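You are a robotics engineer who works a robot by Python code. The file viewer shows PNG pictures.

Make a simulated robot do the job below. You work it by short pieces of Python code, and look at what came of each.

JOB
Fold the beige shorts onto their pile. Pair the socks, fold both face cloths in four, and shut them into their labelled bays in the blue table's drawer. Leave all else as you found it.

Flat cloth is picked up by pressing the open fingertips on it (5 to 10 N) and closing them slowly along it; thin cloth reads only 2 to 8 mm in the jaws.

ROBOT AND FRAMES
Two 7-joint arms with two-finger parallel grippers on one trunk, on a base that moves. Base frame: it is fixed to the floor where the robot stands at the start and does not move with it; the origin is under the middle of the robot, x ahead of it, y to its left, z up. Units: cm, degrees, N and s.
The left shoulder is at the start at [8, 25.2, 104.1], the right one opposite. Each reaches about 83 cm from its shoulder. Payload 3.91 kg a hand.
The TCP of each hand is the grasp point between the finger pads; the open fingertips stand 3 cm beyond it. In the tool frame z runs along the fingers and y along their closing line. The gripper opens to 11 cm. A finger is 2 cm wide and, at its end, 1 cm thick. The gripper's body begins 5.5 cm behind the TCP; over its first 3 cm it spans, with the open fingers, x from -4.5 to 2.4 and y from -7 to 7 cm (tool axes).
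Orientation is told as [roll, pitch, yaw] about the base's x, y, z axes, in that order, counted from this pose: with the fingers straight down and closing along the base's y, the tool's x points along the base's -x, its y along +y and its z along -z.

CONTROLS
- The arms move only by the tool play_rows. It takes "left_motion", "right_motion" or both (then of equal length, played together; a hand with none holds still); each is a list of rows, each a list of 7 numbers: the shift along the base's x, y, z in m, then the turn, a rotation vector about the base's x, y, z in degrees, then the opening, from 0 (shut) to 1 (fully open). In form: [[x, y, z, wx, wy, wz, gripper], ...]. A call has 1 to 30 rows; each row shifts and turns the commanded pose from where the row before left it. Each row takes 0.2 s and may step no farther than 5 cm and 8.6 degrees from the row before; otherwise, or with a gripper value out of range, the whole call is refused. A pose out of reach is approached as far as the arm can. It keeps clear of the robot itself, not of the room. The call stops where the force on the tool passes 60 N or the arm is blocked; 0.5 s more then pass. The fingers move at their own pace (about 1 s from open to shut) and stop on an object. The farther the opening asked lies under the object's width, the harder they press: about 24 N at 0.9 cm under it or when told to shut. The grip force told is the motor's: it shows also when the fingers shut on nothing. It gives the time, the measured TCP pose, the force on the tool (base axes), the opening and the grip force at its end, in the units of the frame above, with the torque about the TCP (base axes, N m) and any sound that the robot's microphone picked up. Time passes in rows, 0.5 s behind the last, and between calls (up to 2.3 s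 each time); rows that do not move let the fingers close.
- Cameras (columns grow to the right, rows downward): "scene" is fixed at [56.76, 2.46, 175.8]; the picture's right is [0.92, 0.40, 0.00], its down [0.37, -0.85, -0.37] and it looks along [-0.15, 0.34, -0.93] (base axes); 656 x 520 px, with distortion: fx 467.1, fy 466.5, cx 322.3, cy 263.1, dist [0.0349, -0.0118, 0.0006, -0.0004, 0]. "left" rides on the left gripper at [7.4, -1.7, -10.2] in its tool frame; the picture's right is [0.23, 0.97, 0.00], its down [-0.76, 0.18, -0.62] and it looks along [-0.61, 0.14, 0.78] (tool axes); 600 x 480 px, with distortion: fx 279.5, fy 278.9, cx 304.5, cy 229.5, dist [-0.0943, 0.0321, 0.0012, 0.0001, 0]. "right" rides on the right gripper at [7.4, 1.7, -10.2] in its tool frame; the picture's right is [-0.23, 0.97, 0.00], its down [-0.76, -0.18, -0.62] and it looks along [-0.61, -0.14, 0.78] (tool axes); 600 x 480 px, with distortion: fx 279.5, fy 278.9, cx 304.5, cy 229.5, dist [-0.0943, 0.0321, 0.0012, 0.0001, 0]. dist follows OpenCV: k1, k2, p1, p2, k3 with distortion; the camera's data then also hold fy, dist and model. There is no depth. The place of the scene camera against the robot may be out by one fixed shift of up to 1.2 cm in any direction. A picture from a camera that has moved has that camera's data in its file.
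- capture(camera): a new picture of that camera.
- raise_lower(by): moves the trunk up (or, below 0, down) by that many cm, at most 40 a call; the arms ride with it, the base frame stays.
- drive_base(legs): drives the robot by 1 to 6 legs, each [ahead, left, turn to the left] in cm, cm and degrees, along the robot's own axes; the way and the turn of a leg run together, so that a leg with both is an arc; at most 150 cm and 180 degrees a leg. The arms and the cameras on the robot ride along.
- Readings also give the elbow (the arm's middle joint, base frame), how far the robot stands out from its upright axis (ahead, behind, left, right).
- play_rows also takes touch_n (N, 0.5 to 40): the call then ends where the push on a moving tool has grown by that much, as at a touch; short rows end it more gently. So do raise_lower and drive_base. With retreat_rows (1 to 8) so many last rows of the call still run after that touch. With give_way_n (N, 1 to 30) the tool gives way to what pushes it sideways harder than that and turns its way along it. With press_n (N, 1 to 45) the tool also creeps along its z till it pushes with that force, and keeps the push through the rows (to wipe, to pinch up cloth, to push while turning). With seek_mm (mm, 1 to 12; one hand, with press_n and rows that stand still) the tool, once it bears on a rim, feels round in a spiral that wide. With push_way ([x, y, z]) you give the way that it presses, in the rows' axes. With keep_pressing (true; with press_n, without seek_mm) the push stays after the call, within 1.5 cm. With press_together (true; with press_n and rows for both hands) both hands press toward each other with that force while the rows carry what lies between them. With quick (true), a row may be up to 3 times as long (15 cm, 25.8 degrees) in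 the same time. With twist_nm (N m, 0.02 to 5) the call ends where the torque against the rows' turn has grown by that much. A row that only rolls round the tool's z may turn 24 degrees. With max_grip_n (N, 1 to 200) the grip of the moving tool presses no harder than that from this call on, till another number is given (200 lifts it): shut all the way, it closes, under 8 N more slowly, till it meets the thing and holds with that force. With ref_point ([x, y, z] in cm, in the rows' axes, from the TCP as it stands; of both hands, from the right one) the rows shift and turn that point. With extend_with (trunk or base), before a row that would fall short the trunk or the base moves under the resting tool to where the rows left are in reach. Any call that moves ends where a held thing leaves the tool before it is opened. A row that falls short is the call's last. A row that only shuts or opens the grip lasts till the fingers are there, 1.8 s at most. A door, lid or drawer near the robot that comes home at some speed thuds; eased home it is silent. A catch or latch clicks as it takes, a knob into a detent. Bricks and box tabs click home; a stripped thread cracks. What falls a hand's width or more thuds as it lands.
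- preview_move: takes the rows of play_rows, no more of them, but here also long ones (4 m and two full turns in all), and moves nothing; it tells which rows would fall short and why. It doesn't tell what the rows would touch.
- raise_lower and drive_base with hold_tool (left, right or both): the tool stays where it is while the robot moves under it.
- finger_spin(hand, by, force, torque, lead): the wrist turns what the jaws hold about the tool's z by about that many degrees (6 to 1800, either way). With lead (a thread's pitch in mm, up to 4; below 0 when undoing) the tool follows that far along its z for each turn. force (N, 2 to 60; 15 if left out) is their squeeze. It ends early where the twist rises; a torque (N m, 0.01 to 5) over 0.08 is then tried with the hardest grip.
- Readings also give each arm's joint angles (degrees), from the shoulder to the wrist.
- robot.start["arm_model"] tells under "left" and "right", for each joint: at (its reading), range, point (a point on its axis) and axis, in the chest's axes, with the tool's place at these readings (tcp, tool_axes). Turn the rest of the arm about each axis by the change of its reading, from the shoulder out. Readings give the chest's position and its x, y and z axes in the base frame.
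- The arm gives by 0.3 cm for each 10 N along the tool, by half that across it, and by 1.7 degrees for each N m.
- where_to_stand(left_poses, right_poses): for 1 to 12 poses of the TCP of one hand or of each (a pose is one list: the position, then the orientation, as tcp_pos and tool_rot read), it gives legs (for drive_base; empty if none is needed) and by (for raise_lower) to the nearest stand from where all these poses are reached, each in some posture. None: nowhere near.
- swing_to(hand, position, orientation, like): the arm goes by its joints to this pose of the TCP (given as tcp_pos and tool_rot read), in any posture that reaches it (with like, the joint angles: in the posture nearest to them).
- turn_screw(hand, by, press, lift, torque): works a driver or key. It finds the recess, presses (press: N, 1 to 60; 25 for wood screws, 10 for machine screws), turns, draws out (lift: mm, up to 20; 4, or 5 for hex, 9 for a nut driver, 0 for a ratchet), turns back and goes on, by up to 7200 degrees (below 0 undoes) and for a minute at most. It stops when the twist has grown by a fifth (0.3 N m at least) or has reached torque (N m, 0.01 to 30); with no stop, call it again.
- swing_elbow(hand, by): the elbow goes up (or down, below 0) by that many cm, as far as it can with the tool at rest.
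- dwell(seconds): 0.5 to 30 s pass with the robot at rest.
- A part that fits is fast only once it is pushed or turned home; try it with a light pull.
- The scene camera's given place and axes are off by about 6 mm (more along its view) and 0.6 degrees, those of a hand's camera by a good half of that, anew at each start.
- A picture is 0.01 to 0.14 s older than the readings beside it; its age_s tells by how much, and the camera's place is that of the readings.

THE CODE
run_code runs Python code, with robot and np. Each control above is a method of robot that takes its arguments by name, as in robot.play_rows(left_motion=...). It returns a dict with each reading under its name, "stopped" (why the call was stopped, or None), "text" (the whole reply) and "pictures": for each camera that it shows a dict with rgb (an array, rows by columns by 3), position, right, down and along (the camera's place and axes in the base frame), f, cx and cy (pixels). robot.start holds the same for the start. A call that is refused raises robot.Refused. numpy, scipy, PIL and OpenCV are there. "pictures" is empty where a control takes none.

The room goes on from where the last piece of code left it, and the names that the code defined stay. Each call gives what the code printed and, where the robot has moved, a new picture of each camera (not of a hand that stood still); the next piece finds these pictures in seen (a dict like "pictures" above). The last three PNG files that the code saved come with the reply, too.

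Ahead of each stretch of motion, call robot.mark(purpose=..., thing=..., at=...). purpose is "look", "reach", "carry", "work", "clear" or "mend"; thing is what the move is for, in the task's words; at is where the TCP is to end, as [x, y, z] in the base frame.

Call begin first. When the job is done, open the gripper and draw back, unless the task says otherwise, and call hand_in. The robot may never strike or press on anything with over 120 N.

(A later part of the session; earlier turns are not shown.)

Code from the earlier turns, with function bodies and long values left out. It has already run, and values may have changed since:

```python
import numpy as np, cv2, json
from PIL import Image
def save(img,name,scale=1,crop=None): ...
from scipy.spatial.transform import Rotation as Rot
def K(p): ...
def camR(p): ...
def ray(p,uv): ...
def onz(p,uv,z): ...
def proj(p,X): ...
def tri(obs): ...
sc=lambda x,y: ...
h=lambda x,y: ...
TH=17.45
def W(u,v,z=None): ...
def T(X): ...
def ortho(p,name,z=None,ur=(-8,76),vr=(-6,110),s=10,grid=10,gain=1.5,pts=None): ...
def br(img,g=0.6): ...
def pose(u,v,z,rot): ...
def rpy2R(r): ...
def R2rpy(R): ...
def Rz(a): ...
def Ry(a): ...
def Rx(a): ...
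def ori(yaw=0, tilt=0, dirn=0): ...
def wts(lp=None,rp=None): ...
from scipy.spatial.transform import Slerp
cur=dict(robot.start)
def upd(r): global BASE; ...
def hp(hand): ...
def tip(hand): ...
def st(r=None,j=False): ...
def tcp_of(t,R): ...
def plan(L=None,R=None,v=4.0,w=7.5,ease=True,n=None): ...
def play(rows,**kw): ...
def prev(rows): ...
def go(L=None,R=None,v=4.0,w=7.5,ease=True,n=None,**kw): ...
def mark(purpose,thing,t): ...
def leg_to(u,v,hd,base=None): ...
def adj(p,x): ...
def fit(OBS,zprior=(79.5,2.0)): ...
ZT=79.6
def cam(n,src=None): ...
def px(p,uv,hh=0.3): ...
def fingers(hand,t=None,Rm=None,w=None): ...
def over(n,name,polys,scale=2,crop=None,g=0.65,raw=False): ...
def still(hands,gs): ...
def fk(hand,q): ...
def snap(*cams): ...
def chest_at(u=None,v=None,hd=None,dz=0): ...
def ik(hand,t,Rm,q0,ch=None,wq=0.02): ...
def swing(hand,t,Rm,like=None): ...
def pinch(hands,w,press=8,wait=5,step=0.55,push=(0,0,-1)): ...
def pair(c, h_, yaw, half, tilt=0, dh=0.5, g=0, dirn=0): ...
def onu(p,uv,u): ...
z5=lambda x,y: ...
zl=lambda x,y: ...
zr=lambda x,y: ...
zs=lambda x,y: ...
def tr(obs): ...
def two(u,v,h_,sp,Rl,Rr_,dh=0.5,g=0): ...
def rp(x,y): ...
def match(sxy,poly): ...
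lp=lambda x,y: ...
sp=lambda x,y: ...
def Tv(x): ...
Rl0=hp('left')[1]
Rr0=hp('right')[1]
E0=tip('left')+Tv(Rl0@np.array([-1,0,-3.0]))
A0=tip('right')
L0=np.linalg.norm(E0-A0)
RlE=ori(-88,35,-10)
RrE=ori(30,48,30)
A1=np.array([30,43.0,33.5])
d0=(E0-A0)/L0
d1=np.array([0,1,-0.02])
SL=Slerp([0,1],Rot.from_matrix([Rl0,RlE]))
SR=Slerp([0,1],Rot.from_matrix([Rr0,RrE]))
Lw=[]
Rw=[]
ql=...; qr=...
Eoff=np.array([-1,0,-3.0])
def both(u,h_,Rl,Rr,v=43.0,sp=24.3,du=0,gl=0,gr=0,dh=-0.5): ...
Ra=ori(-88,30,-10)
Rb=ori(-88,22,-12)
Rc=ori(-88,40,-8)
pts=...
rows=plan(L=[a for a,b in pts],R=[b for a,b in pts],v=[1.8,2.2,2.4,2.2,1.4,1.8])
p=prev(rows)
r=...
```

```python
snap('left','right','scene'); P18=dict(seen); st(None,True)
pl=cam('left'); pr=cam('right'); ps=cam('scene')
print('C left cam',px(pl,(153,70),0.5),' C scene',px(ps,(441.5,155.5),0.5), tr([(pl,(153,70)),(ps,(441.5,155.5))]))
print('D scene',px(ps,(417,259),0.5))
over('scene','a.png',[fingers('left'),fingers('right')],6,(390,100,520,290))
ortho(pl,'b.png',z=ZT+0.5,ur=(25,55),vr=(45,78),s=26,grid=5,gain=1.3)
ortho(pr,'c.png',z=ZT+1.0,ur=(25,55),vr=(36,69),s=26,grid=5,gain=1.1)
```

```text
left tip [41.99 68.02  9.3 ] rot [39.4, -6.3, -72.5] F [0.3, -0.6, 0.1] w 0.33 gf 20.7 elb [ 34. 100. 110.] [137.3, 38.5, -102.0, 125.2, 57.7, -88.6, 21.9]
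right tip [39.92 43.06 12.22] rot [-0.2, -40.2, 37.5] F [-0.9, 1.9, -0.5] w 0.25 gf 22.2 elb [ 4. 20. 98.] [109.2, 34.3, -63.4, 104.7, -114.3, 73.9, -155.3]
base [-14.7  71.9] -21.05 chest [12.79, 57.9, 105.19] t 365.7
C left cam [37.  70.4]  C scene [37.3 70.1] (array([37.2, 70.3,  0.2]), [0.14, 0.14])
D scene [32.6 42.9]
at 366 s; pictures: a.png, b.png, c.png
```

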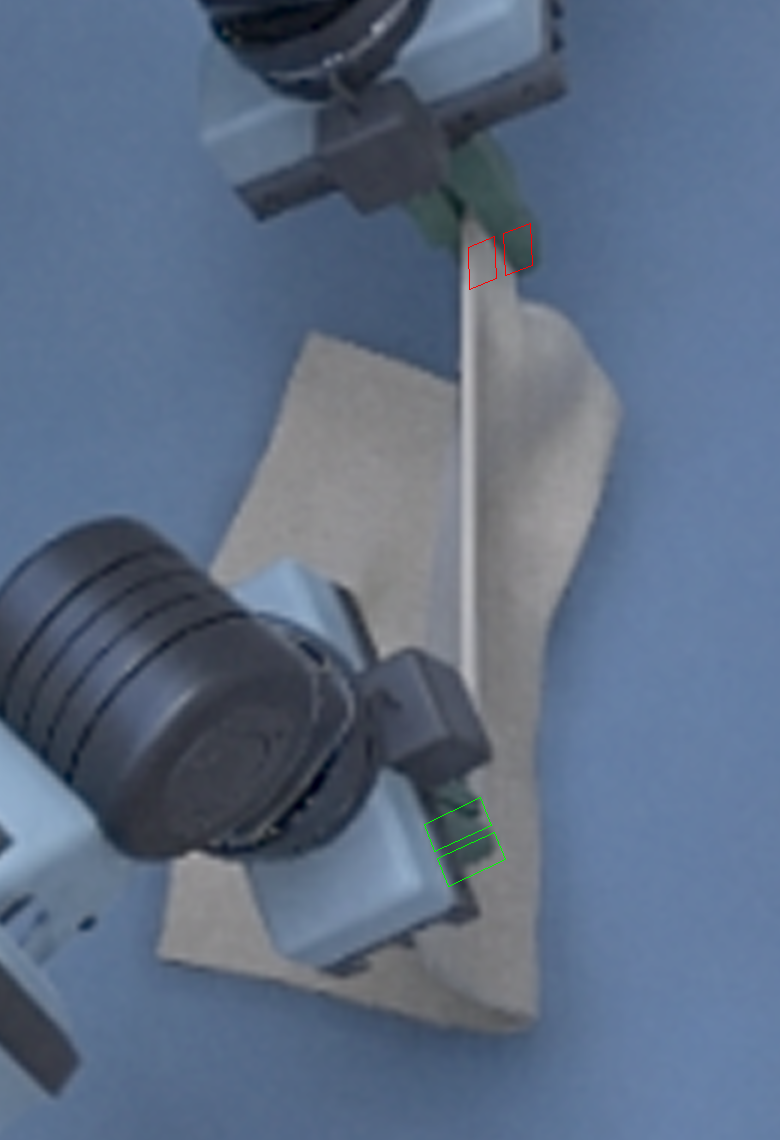

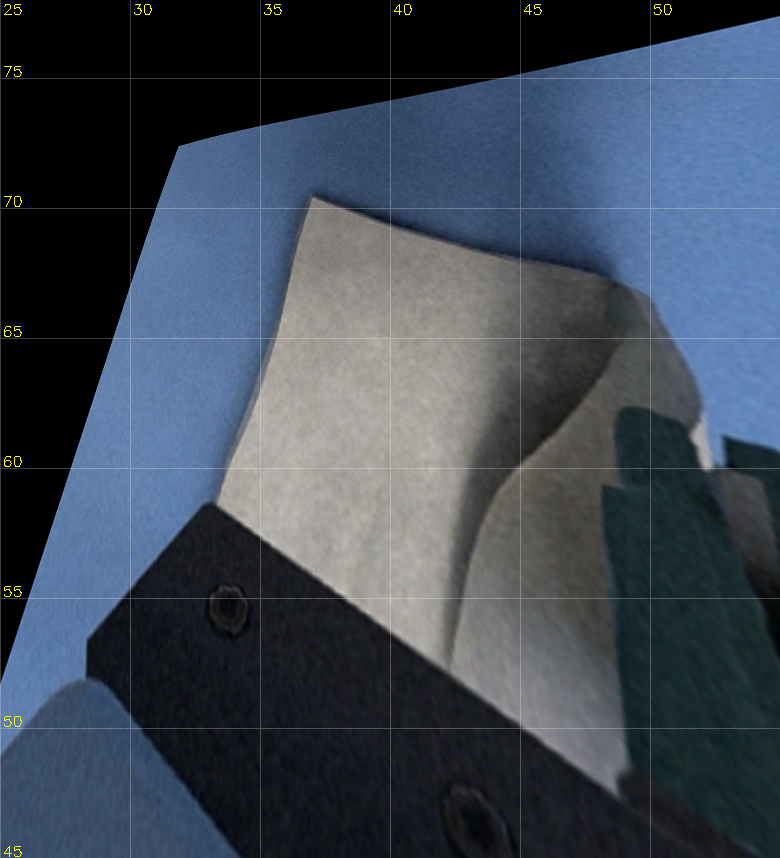

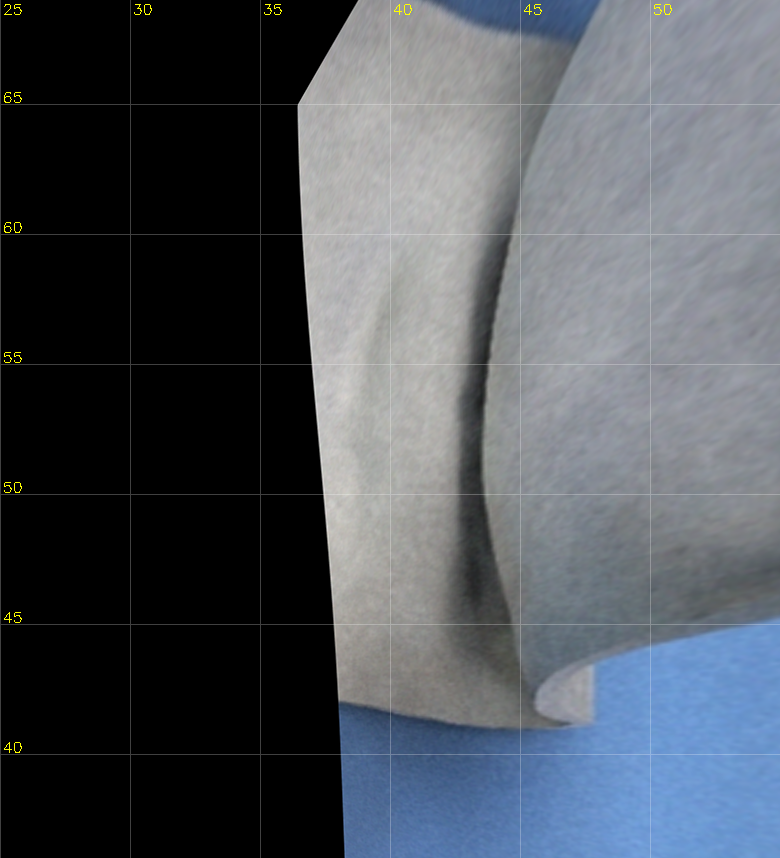

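```python
def LE(E,Rl,g=0): return (tuple(np.array(E,float)-Tv(Rl@Eoff)),Rl,g)
R1=ori(-94,44,-12); R2=ori(-98,48,-15); R3=ori(-99,50,-16)
Lw=[LE((38.4,67.3,9.0),R1),LE((36.8,67.4,6.0),R2),LE((36.3,67.4,4.2),R3)]
Rw=[((36.0,43.2,9.5),ori(20,40,20),0),((33.5,43.4,5.6),ori(20,42,20),0),((32.9,43.4,3.0),ori(20,42,20),0)]
print([np.round(x[0],1) for x in Lw])
rows=plan(L=Lw,R=Rw,v=[1.7,1.5,1.0]); p=prev(rows)
if 'every row' in p['text']:
    mark('work','white face cloth (first fold)',Rw[-1][0])
    r=play(rows); st(r,True)
    snap('left','right','scene'); P19=dict(seen)
    ortho(cam('scene'),'a.png',z=ZT+1,ur=(20,58),vr=(34,78),s=24,grid=5,gain=1.2)
    Image.fromarray(br(seen['left']['rgb'],0.7)).resize((1050,840),Image.LANCZOS).rotate(180).save('b.png')
    Image.fromarray(br(seen['right']['rgb'],0.8)).resize((1050,840),Image.LANCZOS).rotate(180).save('c.png')
```

```text
[array([40.5, 67.9,  6.7]), array([39.1, 67.8,  3.9]), array([38.7, 67.7,  2.2])]
preview 11 rows: every row is in reach
left tip [38.63 67.68  2.11] rot [49.8, -5.1, -84.1] F [0.0, -0.5, 0.2] w 0.33 gf 20.3 elb [ 34.  99. 105.] [129.2, 37.3, -113.0, 135.1, 30.9, -89.1, 28.3]
right tip [32.96 43.33  3.03] rot [-0.2, -41.7, 37.5] F [-0.9, 1.9, -0.1] w 0.25 gf 21.6 elb [-2. 17. 93.] [96.3, 44.5, -66.6, 121.3, -126.4, 66.6, -147.7]
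base [-14.7  71.9] -21.05 chest [12.86, 57.89, 104.93] t 368.7
at 369 s; pictures: scene, right, left, a.png, b.png, c.png
```

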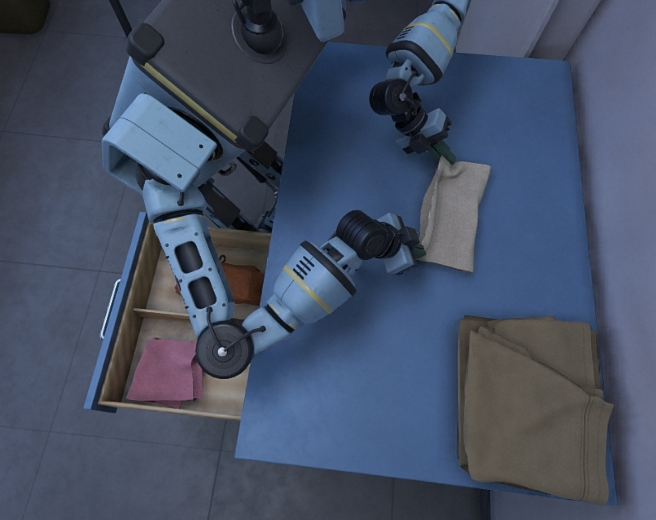

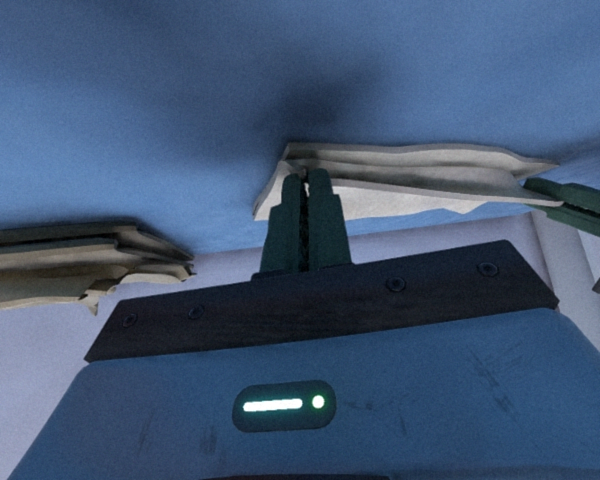

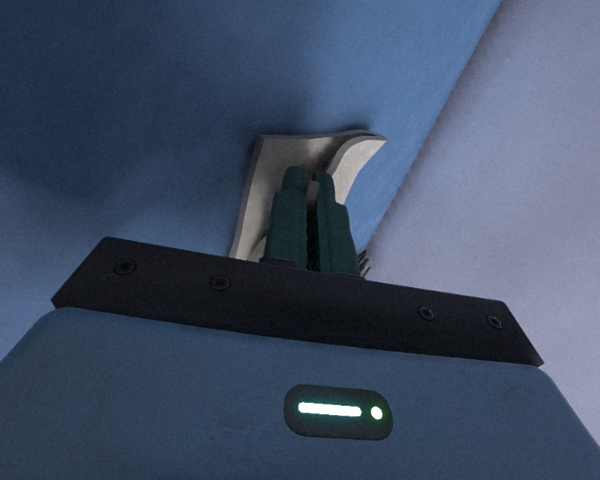

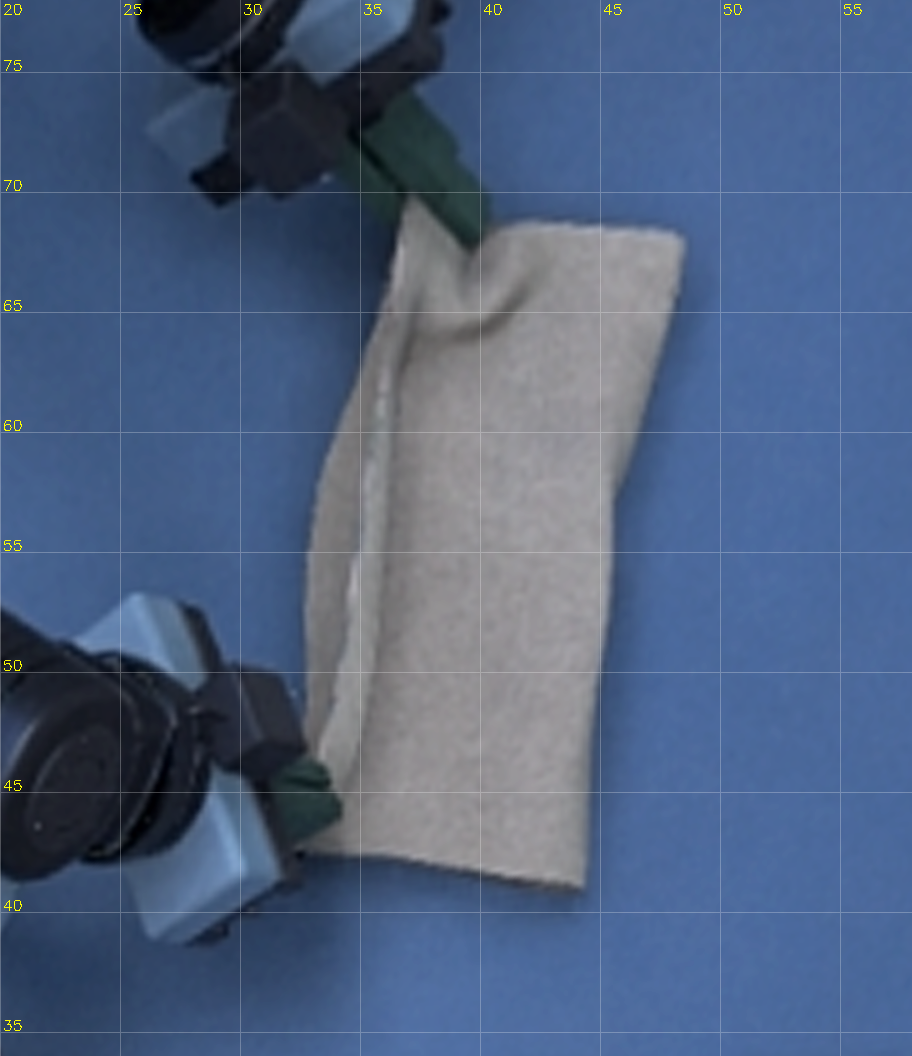

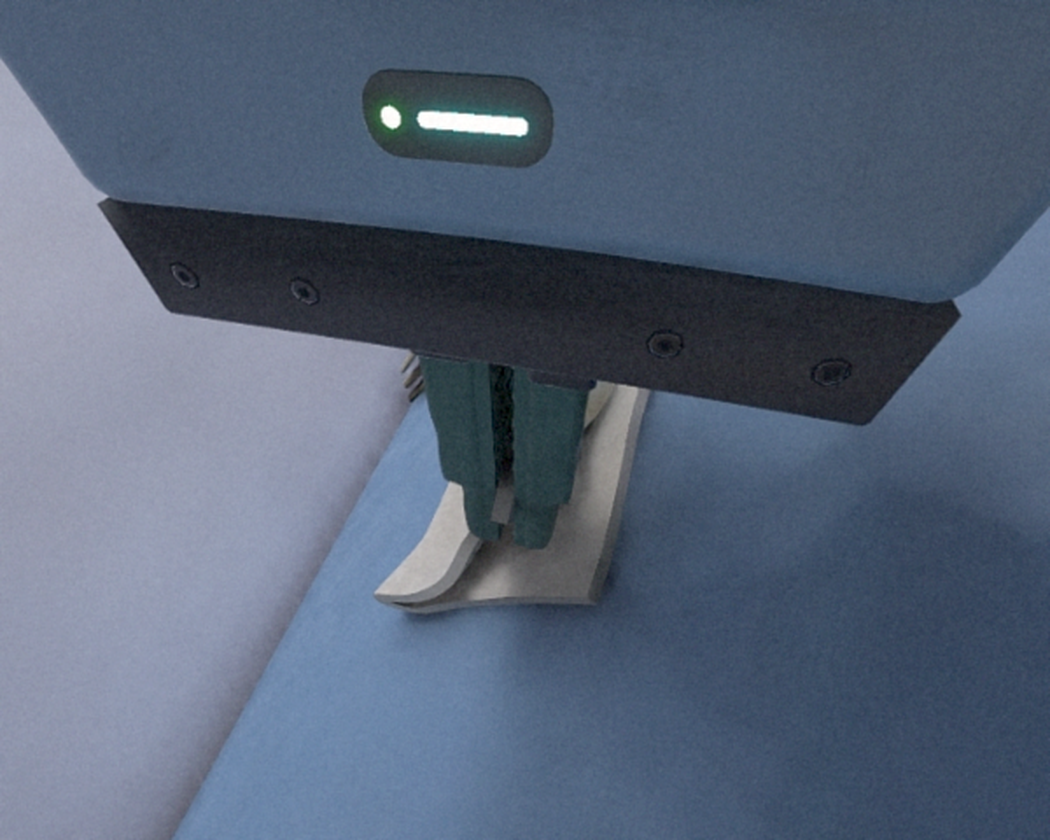

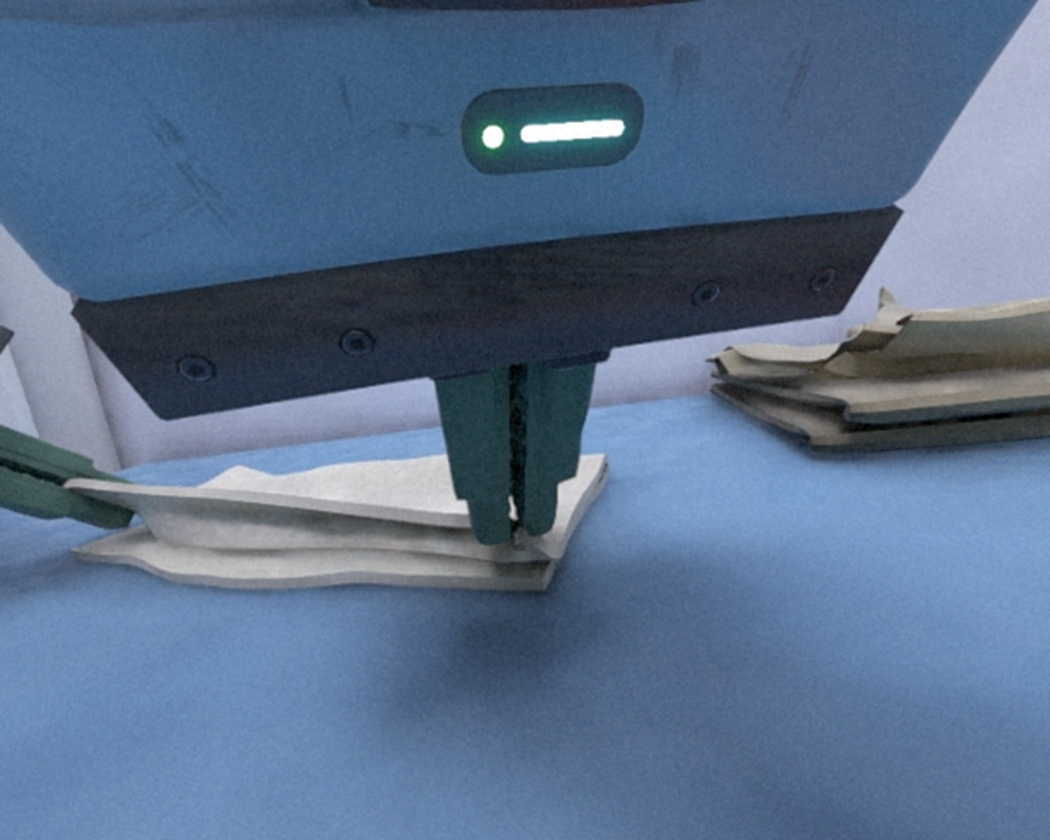

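```python
R4=ori(-99,53,-20)
Lw=[LE((33.8,67.5,3.7),R4)]
Rw=[((30.5,43.7,2.3),ori(20,42,20),0)]
print([np.round(x[0],1) for x in Lw], (Tv(R4@np.array([2.4,-7,-8.5])),Tv(R4@np.array([2.4,7,-8.5])),Tv(R4@np.array([-4.5,-7,-8.5])),Tv(R4@np.array([-4.5,7,-8.5]))))
rows=plan(L=Lw,R=Rw,v=0.8); p=prev(rows)
if 'every row' in p['text']:
    r=play(rows); st(r,True)
    snap('left','right','scene'); P20=dict(seen)
    ortho(cam('scene'),'a.png',z=ZT+1,ur=(20,58),vr=(34,78),s=24,grid=5,gain=1.2)
    Image.fromarray(br(seen['left']['rgb'],0.7)).crop((180,90,450,290)).resize((1080,800),Image.LANCZOS).rotate(180).save('b.png')
    Image.fromarray(br(seen['right']['rgb'],0.8)).crop((230,100,600,290)).resize((1480,760),Image.LANCZOS).rotate(180).save('c.png')
```

```text
[array([36.3, 67.6,  1.7])] (array([-10.17495979,   4.78910165,  -0.738037  ]), array([-1.48947963,  4.47061108, 10.23743557]), array([-11.74698507,  -1.84664617,   0.31343219]), array([-3.06150491, -2.16513673, 11.28890476]))
preview 5 rows: every row is in reach
left tip [36.28 67.64  1.82] rot [52.6, -8.7, -86.0] F [0.1, -0.1, 0.1] w 0.33 gf 20.5 elb [ 34.  99. 104.] [126.5, 37.3, -115.2, 139.6, 22.7, -91.5, 33.4]
right tip [30.53 43.75  2.31] rot [0.4, -42.1, 37.1] F [-0.6, 1.8, -0.2] w 0.23 gf 21.2 elb [-4. 16. 93.] [93.5, 47.2, -66.9, 126.2, -129.0, 66.0, -145.0]
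base [-14.7  71.9] -21.05 chest [12.79, 57.89, 105.22] t 370.2
at 370 s; pictures: scene, right, left, a.png, b.png, c.png
```

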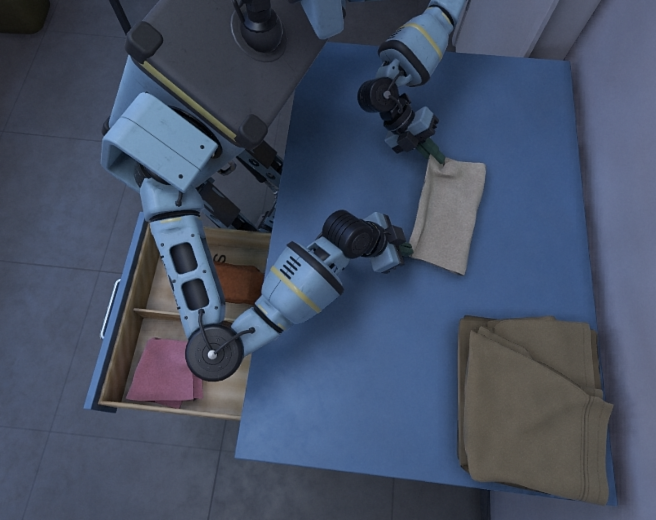

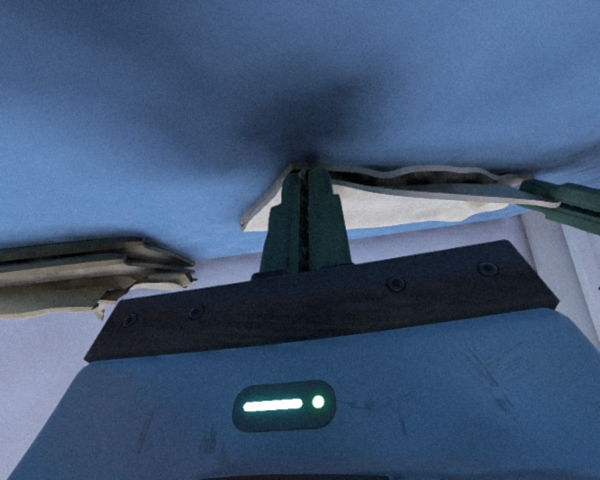

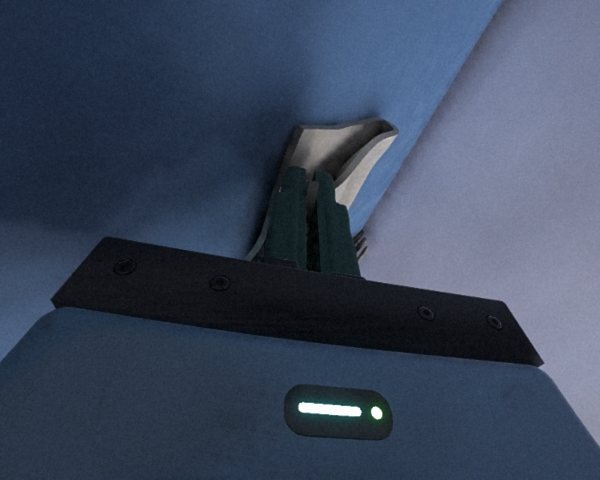

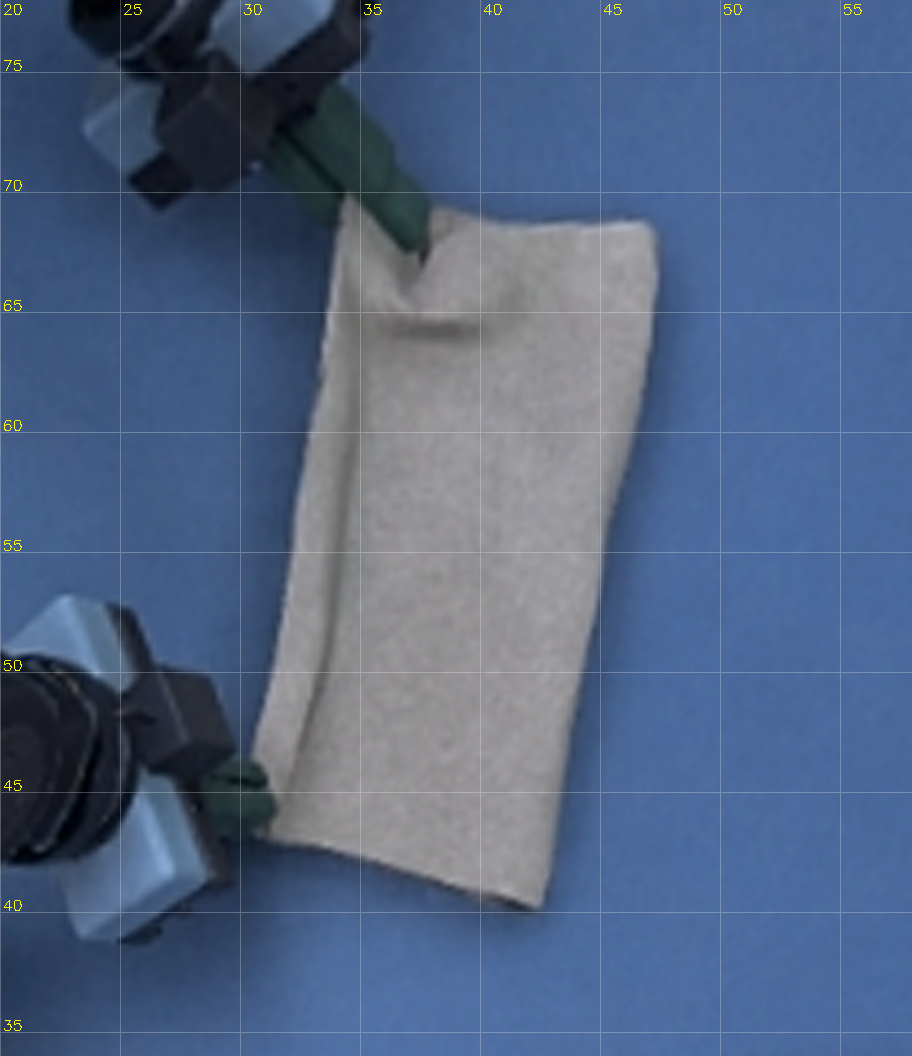

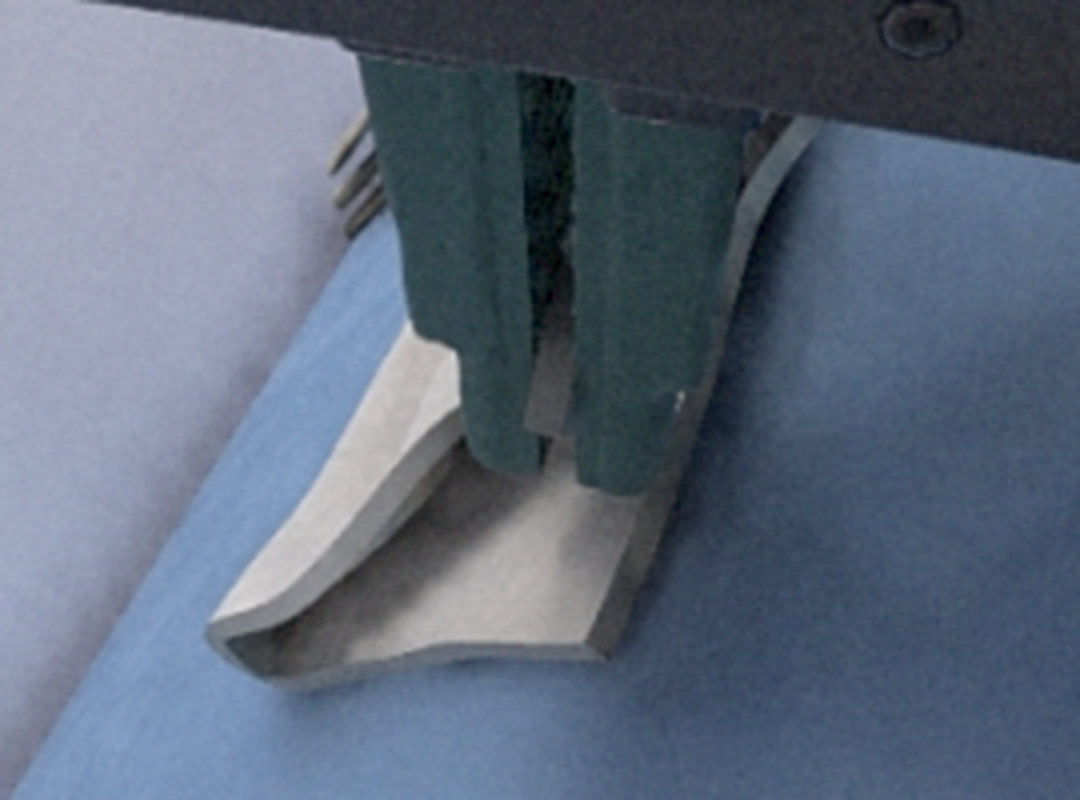

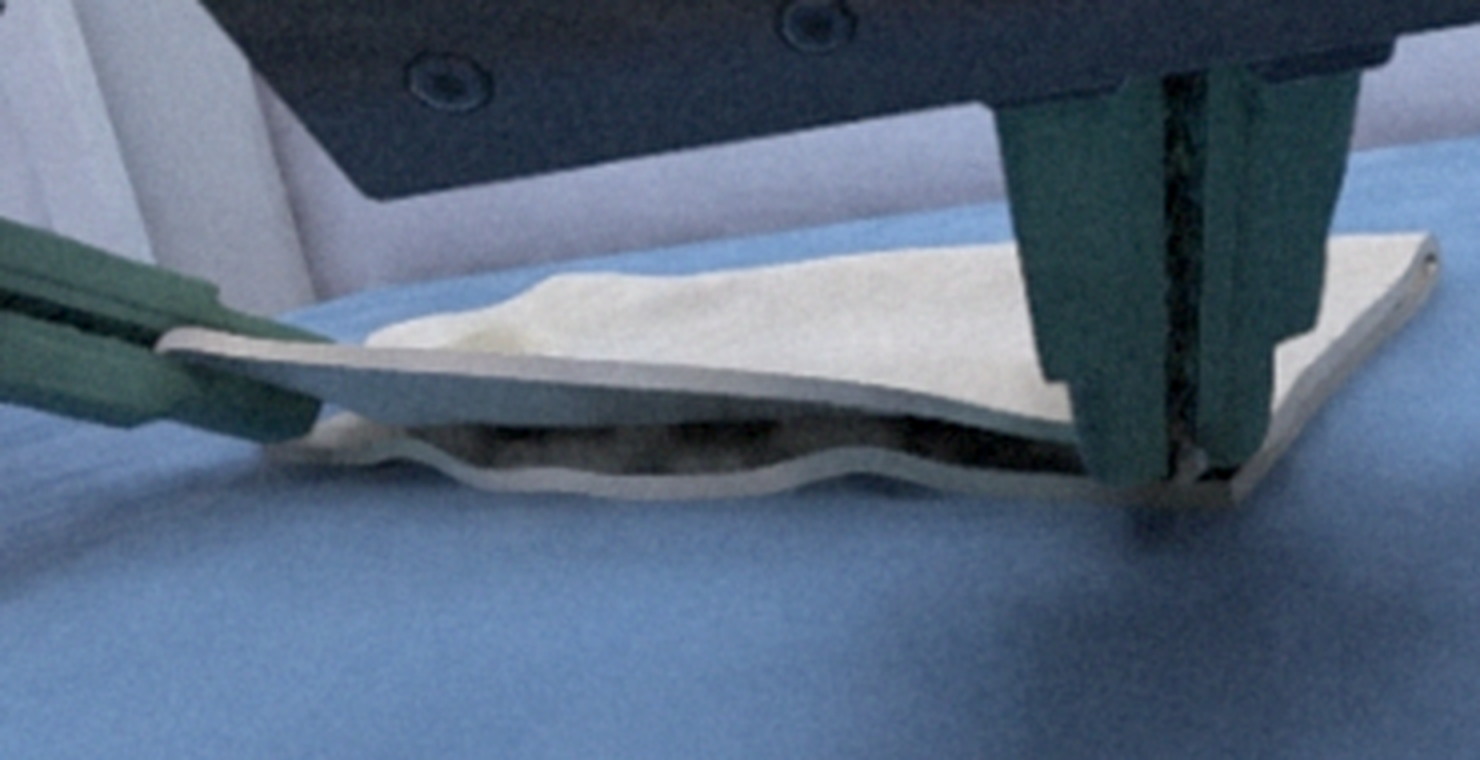

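```python
pl=cam('left'); pr=cam('right')
print('C',px(pl,(450-587/4-.5,290-645/4-.5),0.5),'D',px(pr,(600-1235/4-.5,290-488/4-.5),1.0),'C(r)',px(pr,(600-268/4-.5,290-452/4-.5),1.0), 'mid',px(pr,(600-640/4-.5,290-482/4-.5),1.0))
print('B',(tip('left')+Tv(hp('left')[1]@np.array([1.6,0,-2.1]))).round(1))
```

```text
C [36.7 70.4] D [30.3 43.1] C(r) [36.  67.2] mid [32.3 53.9]
B [35.1 69.8  2.8]
at 370 s; pictures: none, as the robot has not moved
```

```python
tl=tip('left'); tr_=tip('right')
Lw=[(tuple(tl+[0.3,0,0.05]),None,0),(tuple(tl+[1.1,0.7,0.15]),None,0),(tuple(tl+[1.3,0.8,0.7]),None,2.0),(tuple(tl+[1.3,0.8,0.72]),None,2.0),(tuple(tl+[-0.5,5.0,0.9]),None,2.0),((33,80,9),ori(-80,35,-30),3)]
Rw=[(tuple(tr_+[0,0,0.1]),None,1.6),(tuple(tr_+[0,0,0.3]),None,2.4),(tuple(tr_+[-0.8,-0.3,1.4]),None,2.4),(tuple(tr_+[-1.2,-0.4,2.0]),None,2.4),((28,43,6.5),ori(12,34,12),4),((28,44,9),ori(0,24,0),6)]
rows=plan(L=Lw,R=Rw,v=[0.2,0.7,0.5,0.6,1.5,3.0],ease=False); p=prev(rows)
if 'every row' in p['text']:
    mark('clear','white face cloth',(28,44,9))
    r=play(rows); st(r,True)
    snap('left','right','scene'); P21=dict(seen)
    ortho(cam('scene'),'a.png',z=ZT+1,ur=(20,58),vr=(34,78),s=24,grid=5,gain=1.2)
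    Image.fromarray(br(seen['left']['rgb'],0.7)).resize((1050,840),Image.LANCZOS).rotate(180).save('b.png')
    Image.fromarray(br(seen['right']['rgb'],0.8)).resize((1050,840),Image.LANCZOS).rotate(180).save('c.png')
```

```text
preview 14 rows: left hand would fall short: row 10, 11, 12, 13, 14 (row 10: joint 4 at its end (1 is at the shoulder); short by 1.8 cm and 0.0 degrees; the last pose is in reach with the trunk moved by 15.0 cm; with extend_with the robot looks for a place from which the rows are in reach)
at 370 s; pictures: scene
```

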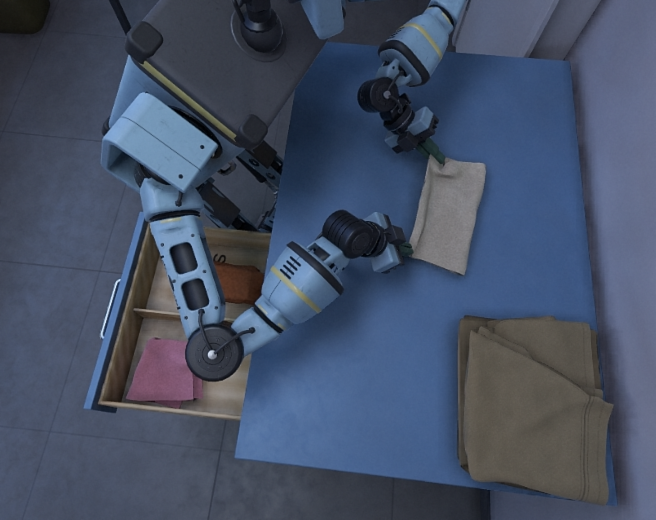

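```python
Lw=[(tuple(tl+[0.3,0,0.05]),None,0),(tuple(tl+[1.1,0.7,0.15]),None,0),(tuple(tl+[1.3,0.8,0.7]),None,2.0),(tuple(tl+[1.3,0.8,0.72]),None,2.0),(tuple(tl+[0.6,5.0,0.8]),ori(-99,46,-22),2.0),((38,79,10),ori(-85,20,-55),3)]
rows=plan(L=Lw,R=Rw,v=[0.2,0.7,0.5,0.6,1.5,3.0],ease=False); p=prev(rows)
if 'every row' in p['text']:
    mark('clear','white face cloth',(28,44,9))
    r=play(rows); st(r,True)
    snap('left','right','scene'); P21=dict(seen)
    ortho(cam('scene'),'a.png',z=ZT+1,ur=(20,58),vr=(34,78),s=24,grid=5,gain=1.2)
    Image.fromarray(br(seen['left']['rgb'],0.7)).resize((1050,840),Image.LANCZOS).rotate(180).save('b.png')
    Image.fromarray(br(seen['right']['rgb'],0.8)).resize((1050,840),Image.LANCZOS).rotate(180).save('c.png')
```

```text
preview 15 rows: every row is in reach
left tip [37.98 79.08 10.  ] rot [10.2, -17.5, -68.9] F [0.1, 0.1, 0.2] w 3.0 gf 0.0 elb [ 25. 115. 110.] [147.7, 67.8, -105.2, 128.0, 92.8, -71.9, -3.4]
right tip [27.94 43.98  8.99] rot [-0.2, -24.1, 17.8] F [0.0, 1.3, -0.5] w 5.95 gf 0.0 elb [ 4. 19. 98.] [109.1, 35.4, -64.8, 123.2, -112.8, 98.6, -121.8]
base [-14.7  71.9] -21.05 chest [12.82, 57.9, 105.08] t 373.8
at 374 s; pictures: scene, right, left, a.png, b.png, c.png
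```

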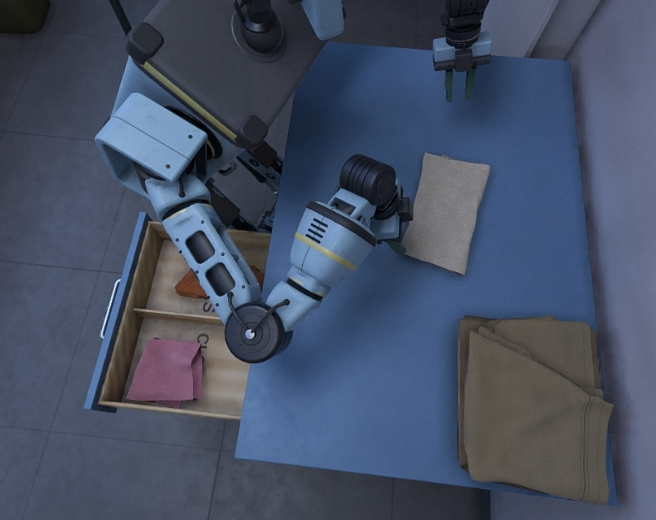

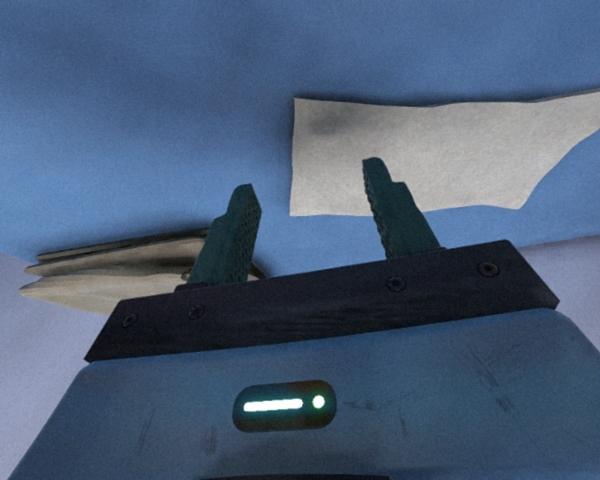

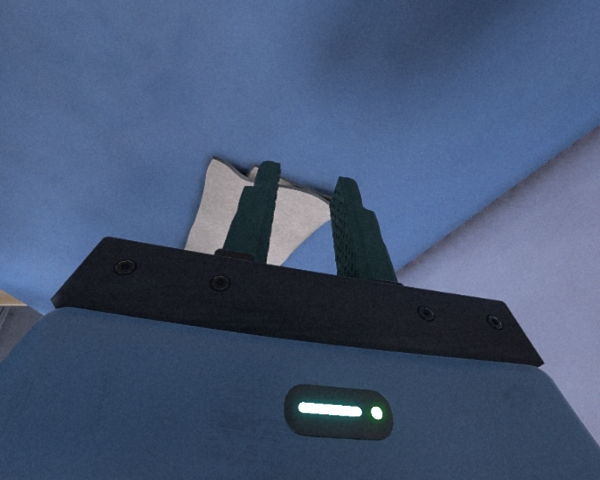

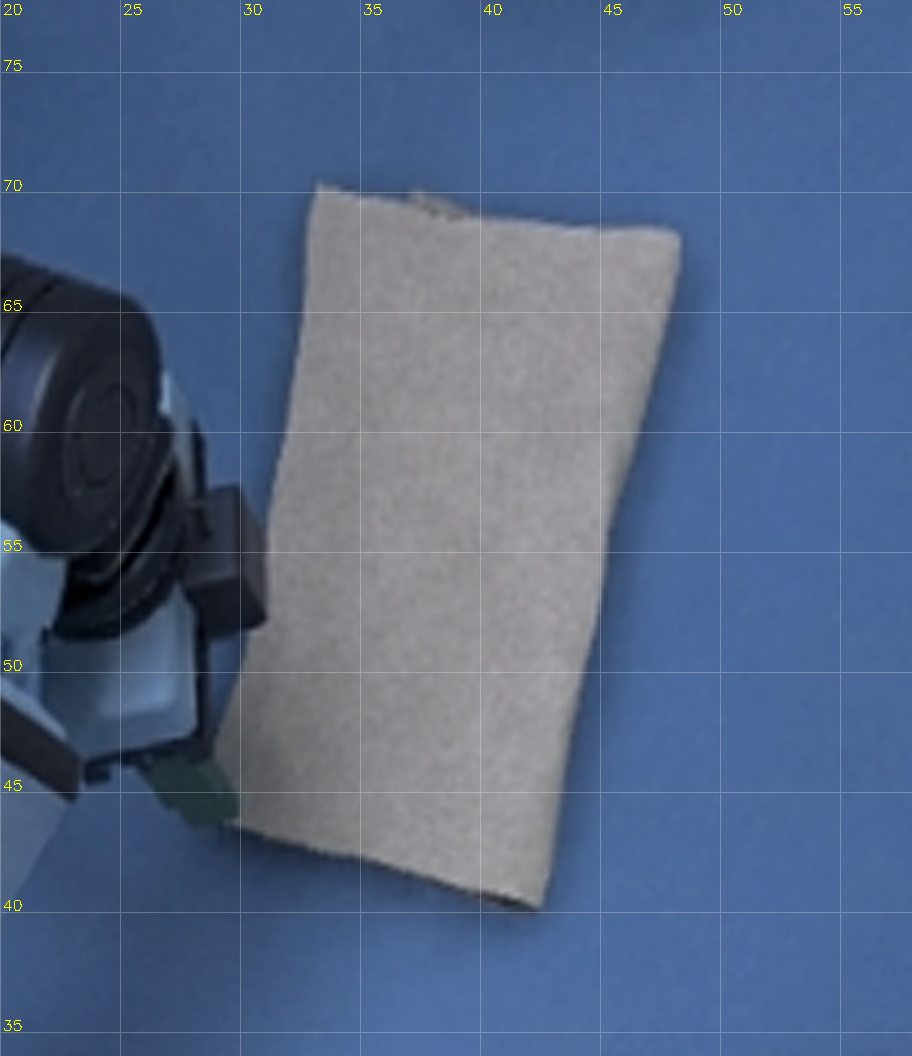

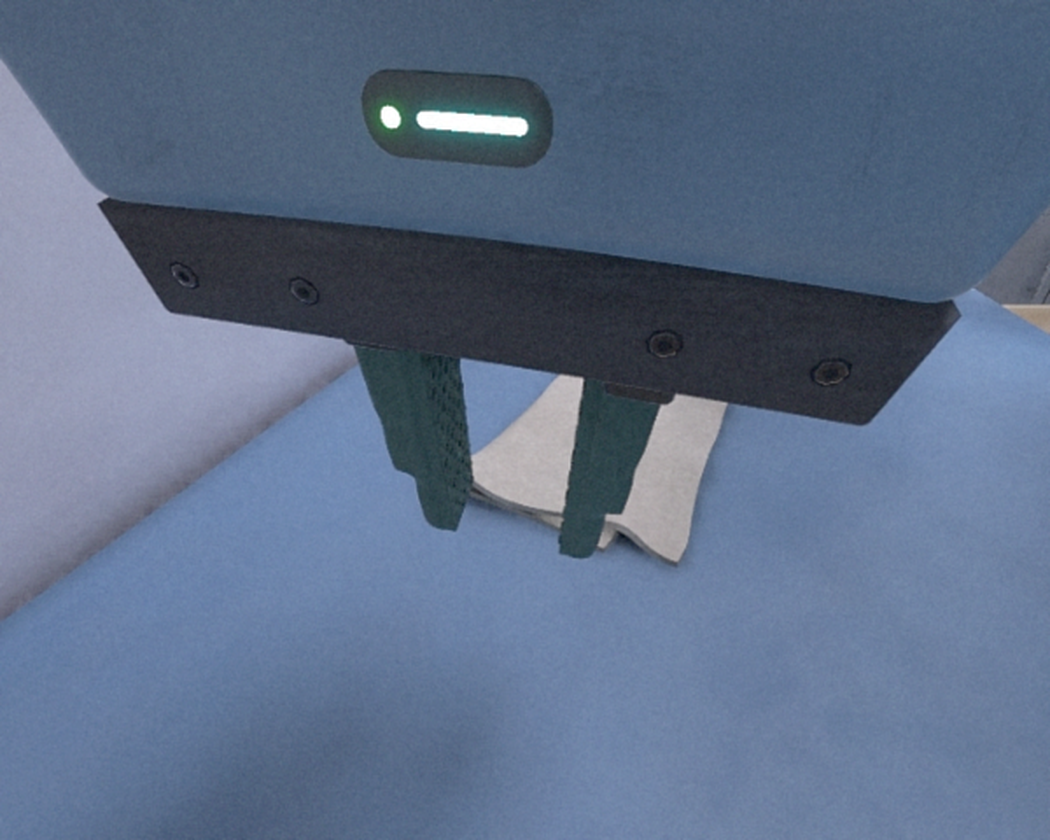

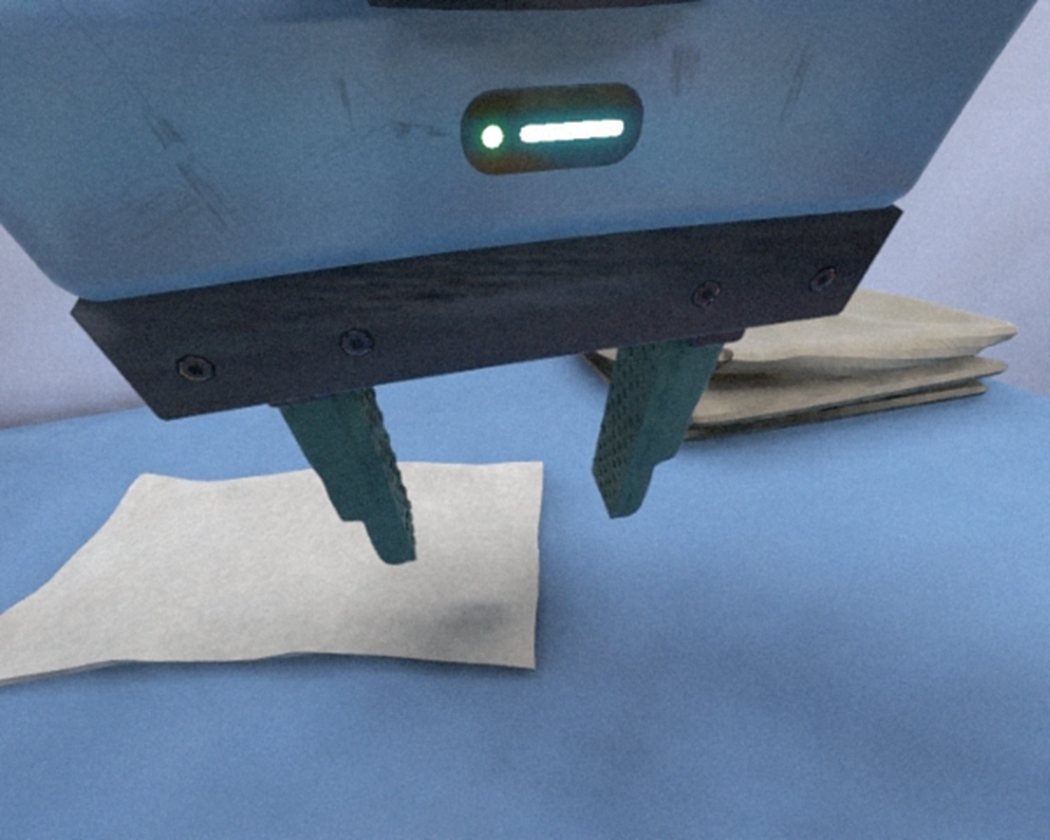

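```python
pr=cam('right'); ps=cam('scene'); pl=cam('left')
for nm,a,b in [('tubeR',(290,215),(465.5,274.5)),('tubeL',(520,209),(491,165.5))]:
    print(nm,px(pr,a,1.5),px(ps,b,1.0),tr([(pr,a),(ps,b)]))
print('A',px(pr,(295,98),1.0),'B',px(ps,(426,152.5),0.5),px(pl,(213,158),0.5))
ortho(pr,'a.png',z=ZT+1.3,ur=(24,54),vr=(36,72),s=26,grid=5,gain=1.1)
Image.fromarray(br(seen['left']['rgb'],0.7)).crop((170,130,350,270)).resize((1080,840),Image.LANCZOS).rotate(180).save('b.png')
save(br(seen['scene']['rgb'],0.8),'c.png',8,(395,140,505,285))
```

```text
tubeR [42.3 40. ] [42.9 40.3] (array([42.7, 40. ,  1.4]), [0.13, 0.13])
tubeL [51.1 69. ] [48.7 68.2] (array([48. , 66.9,  2.9]), [0.04, 0.04])
A [28.1 44. ] B [33.6 70.5] [33.  70.9]
at 374 s; pictures: a.png, b.png, c.png
```

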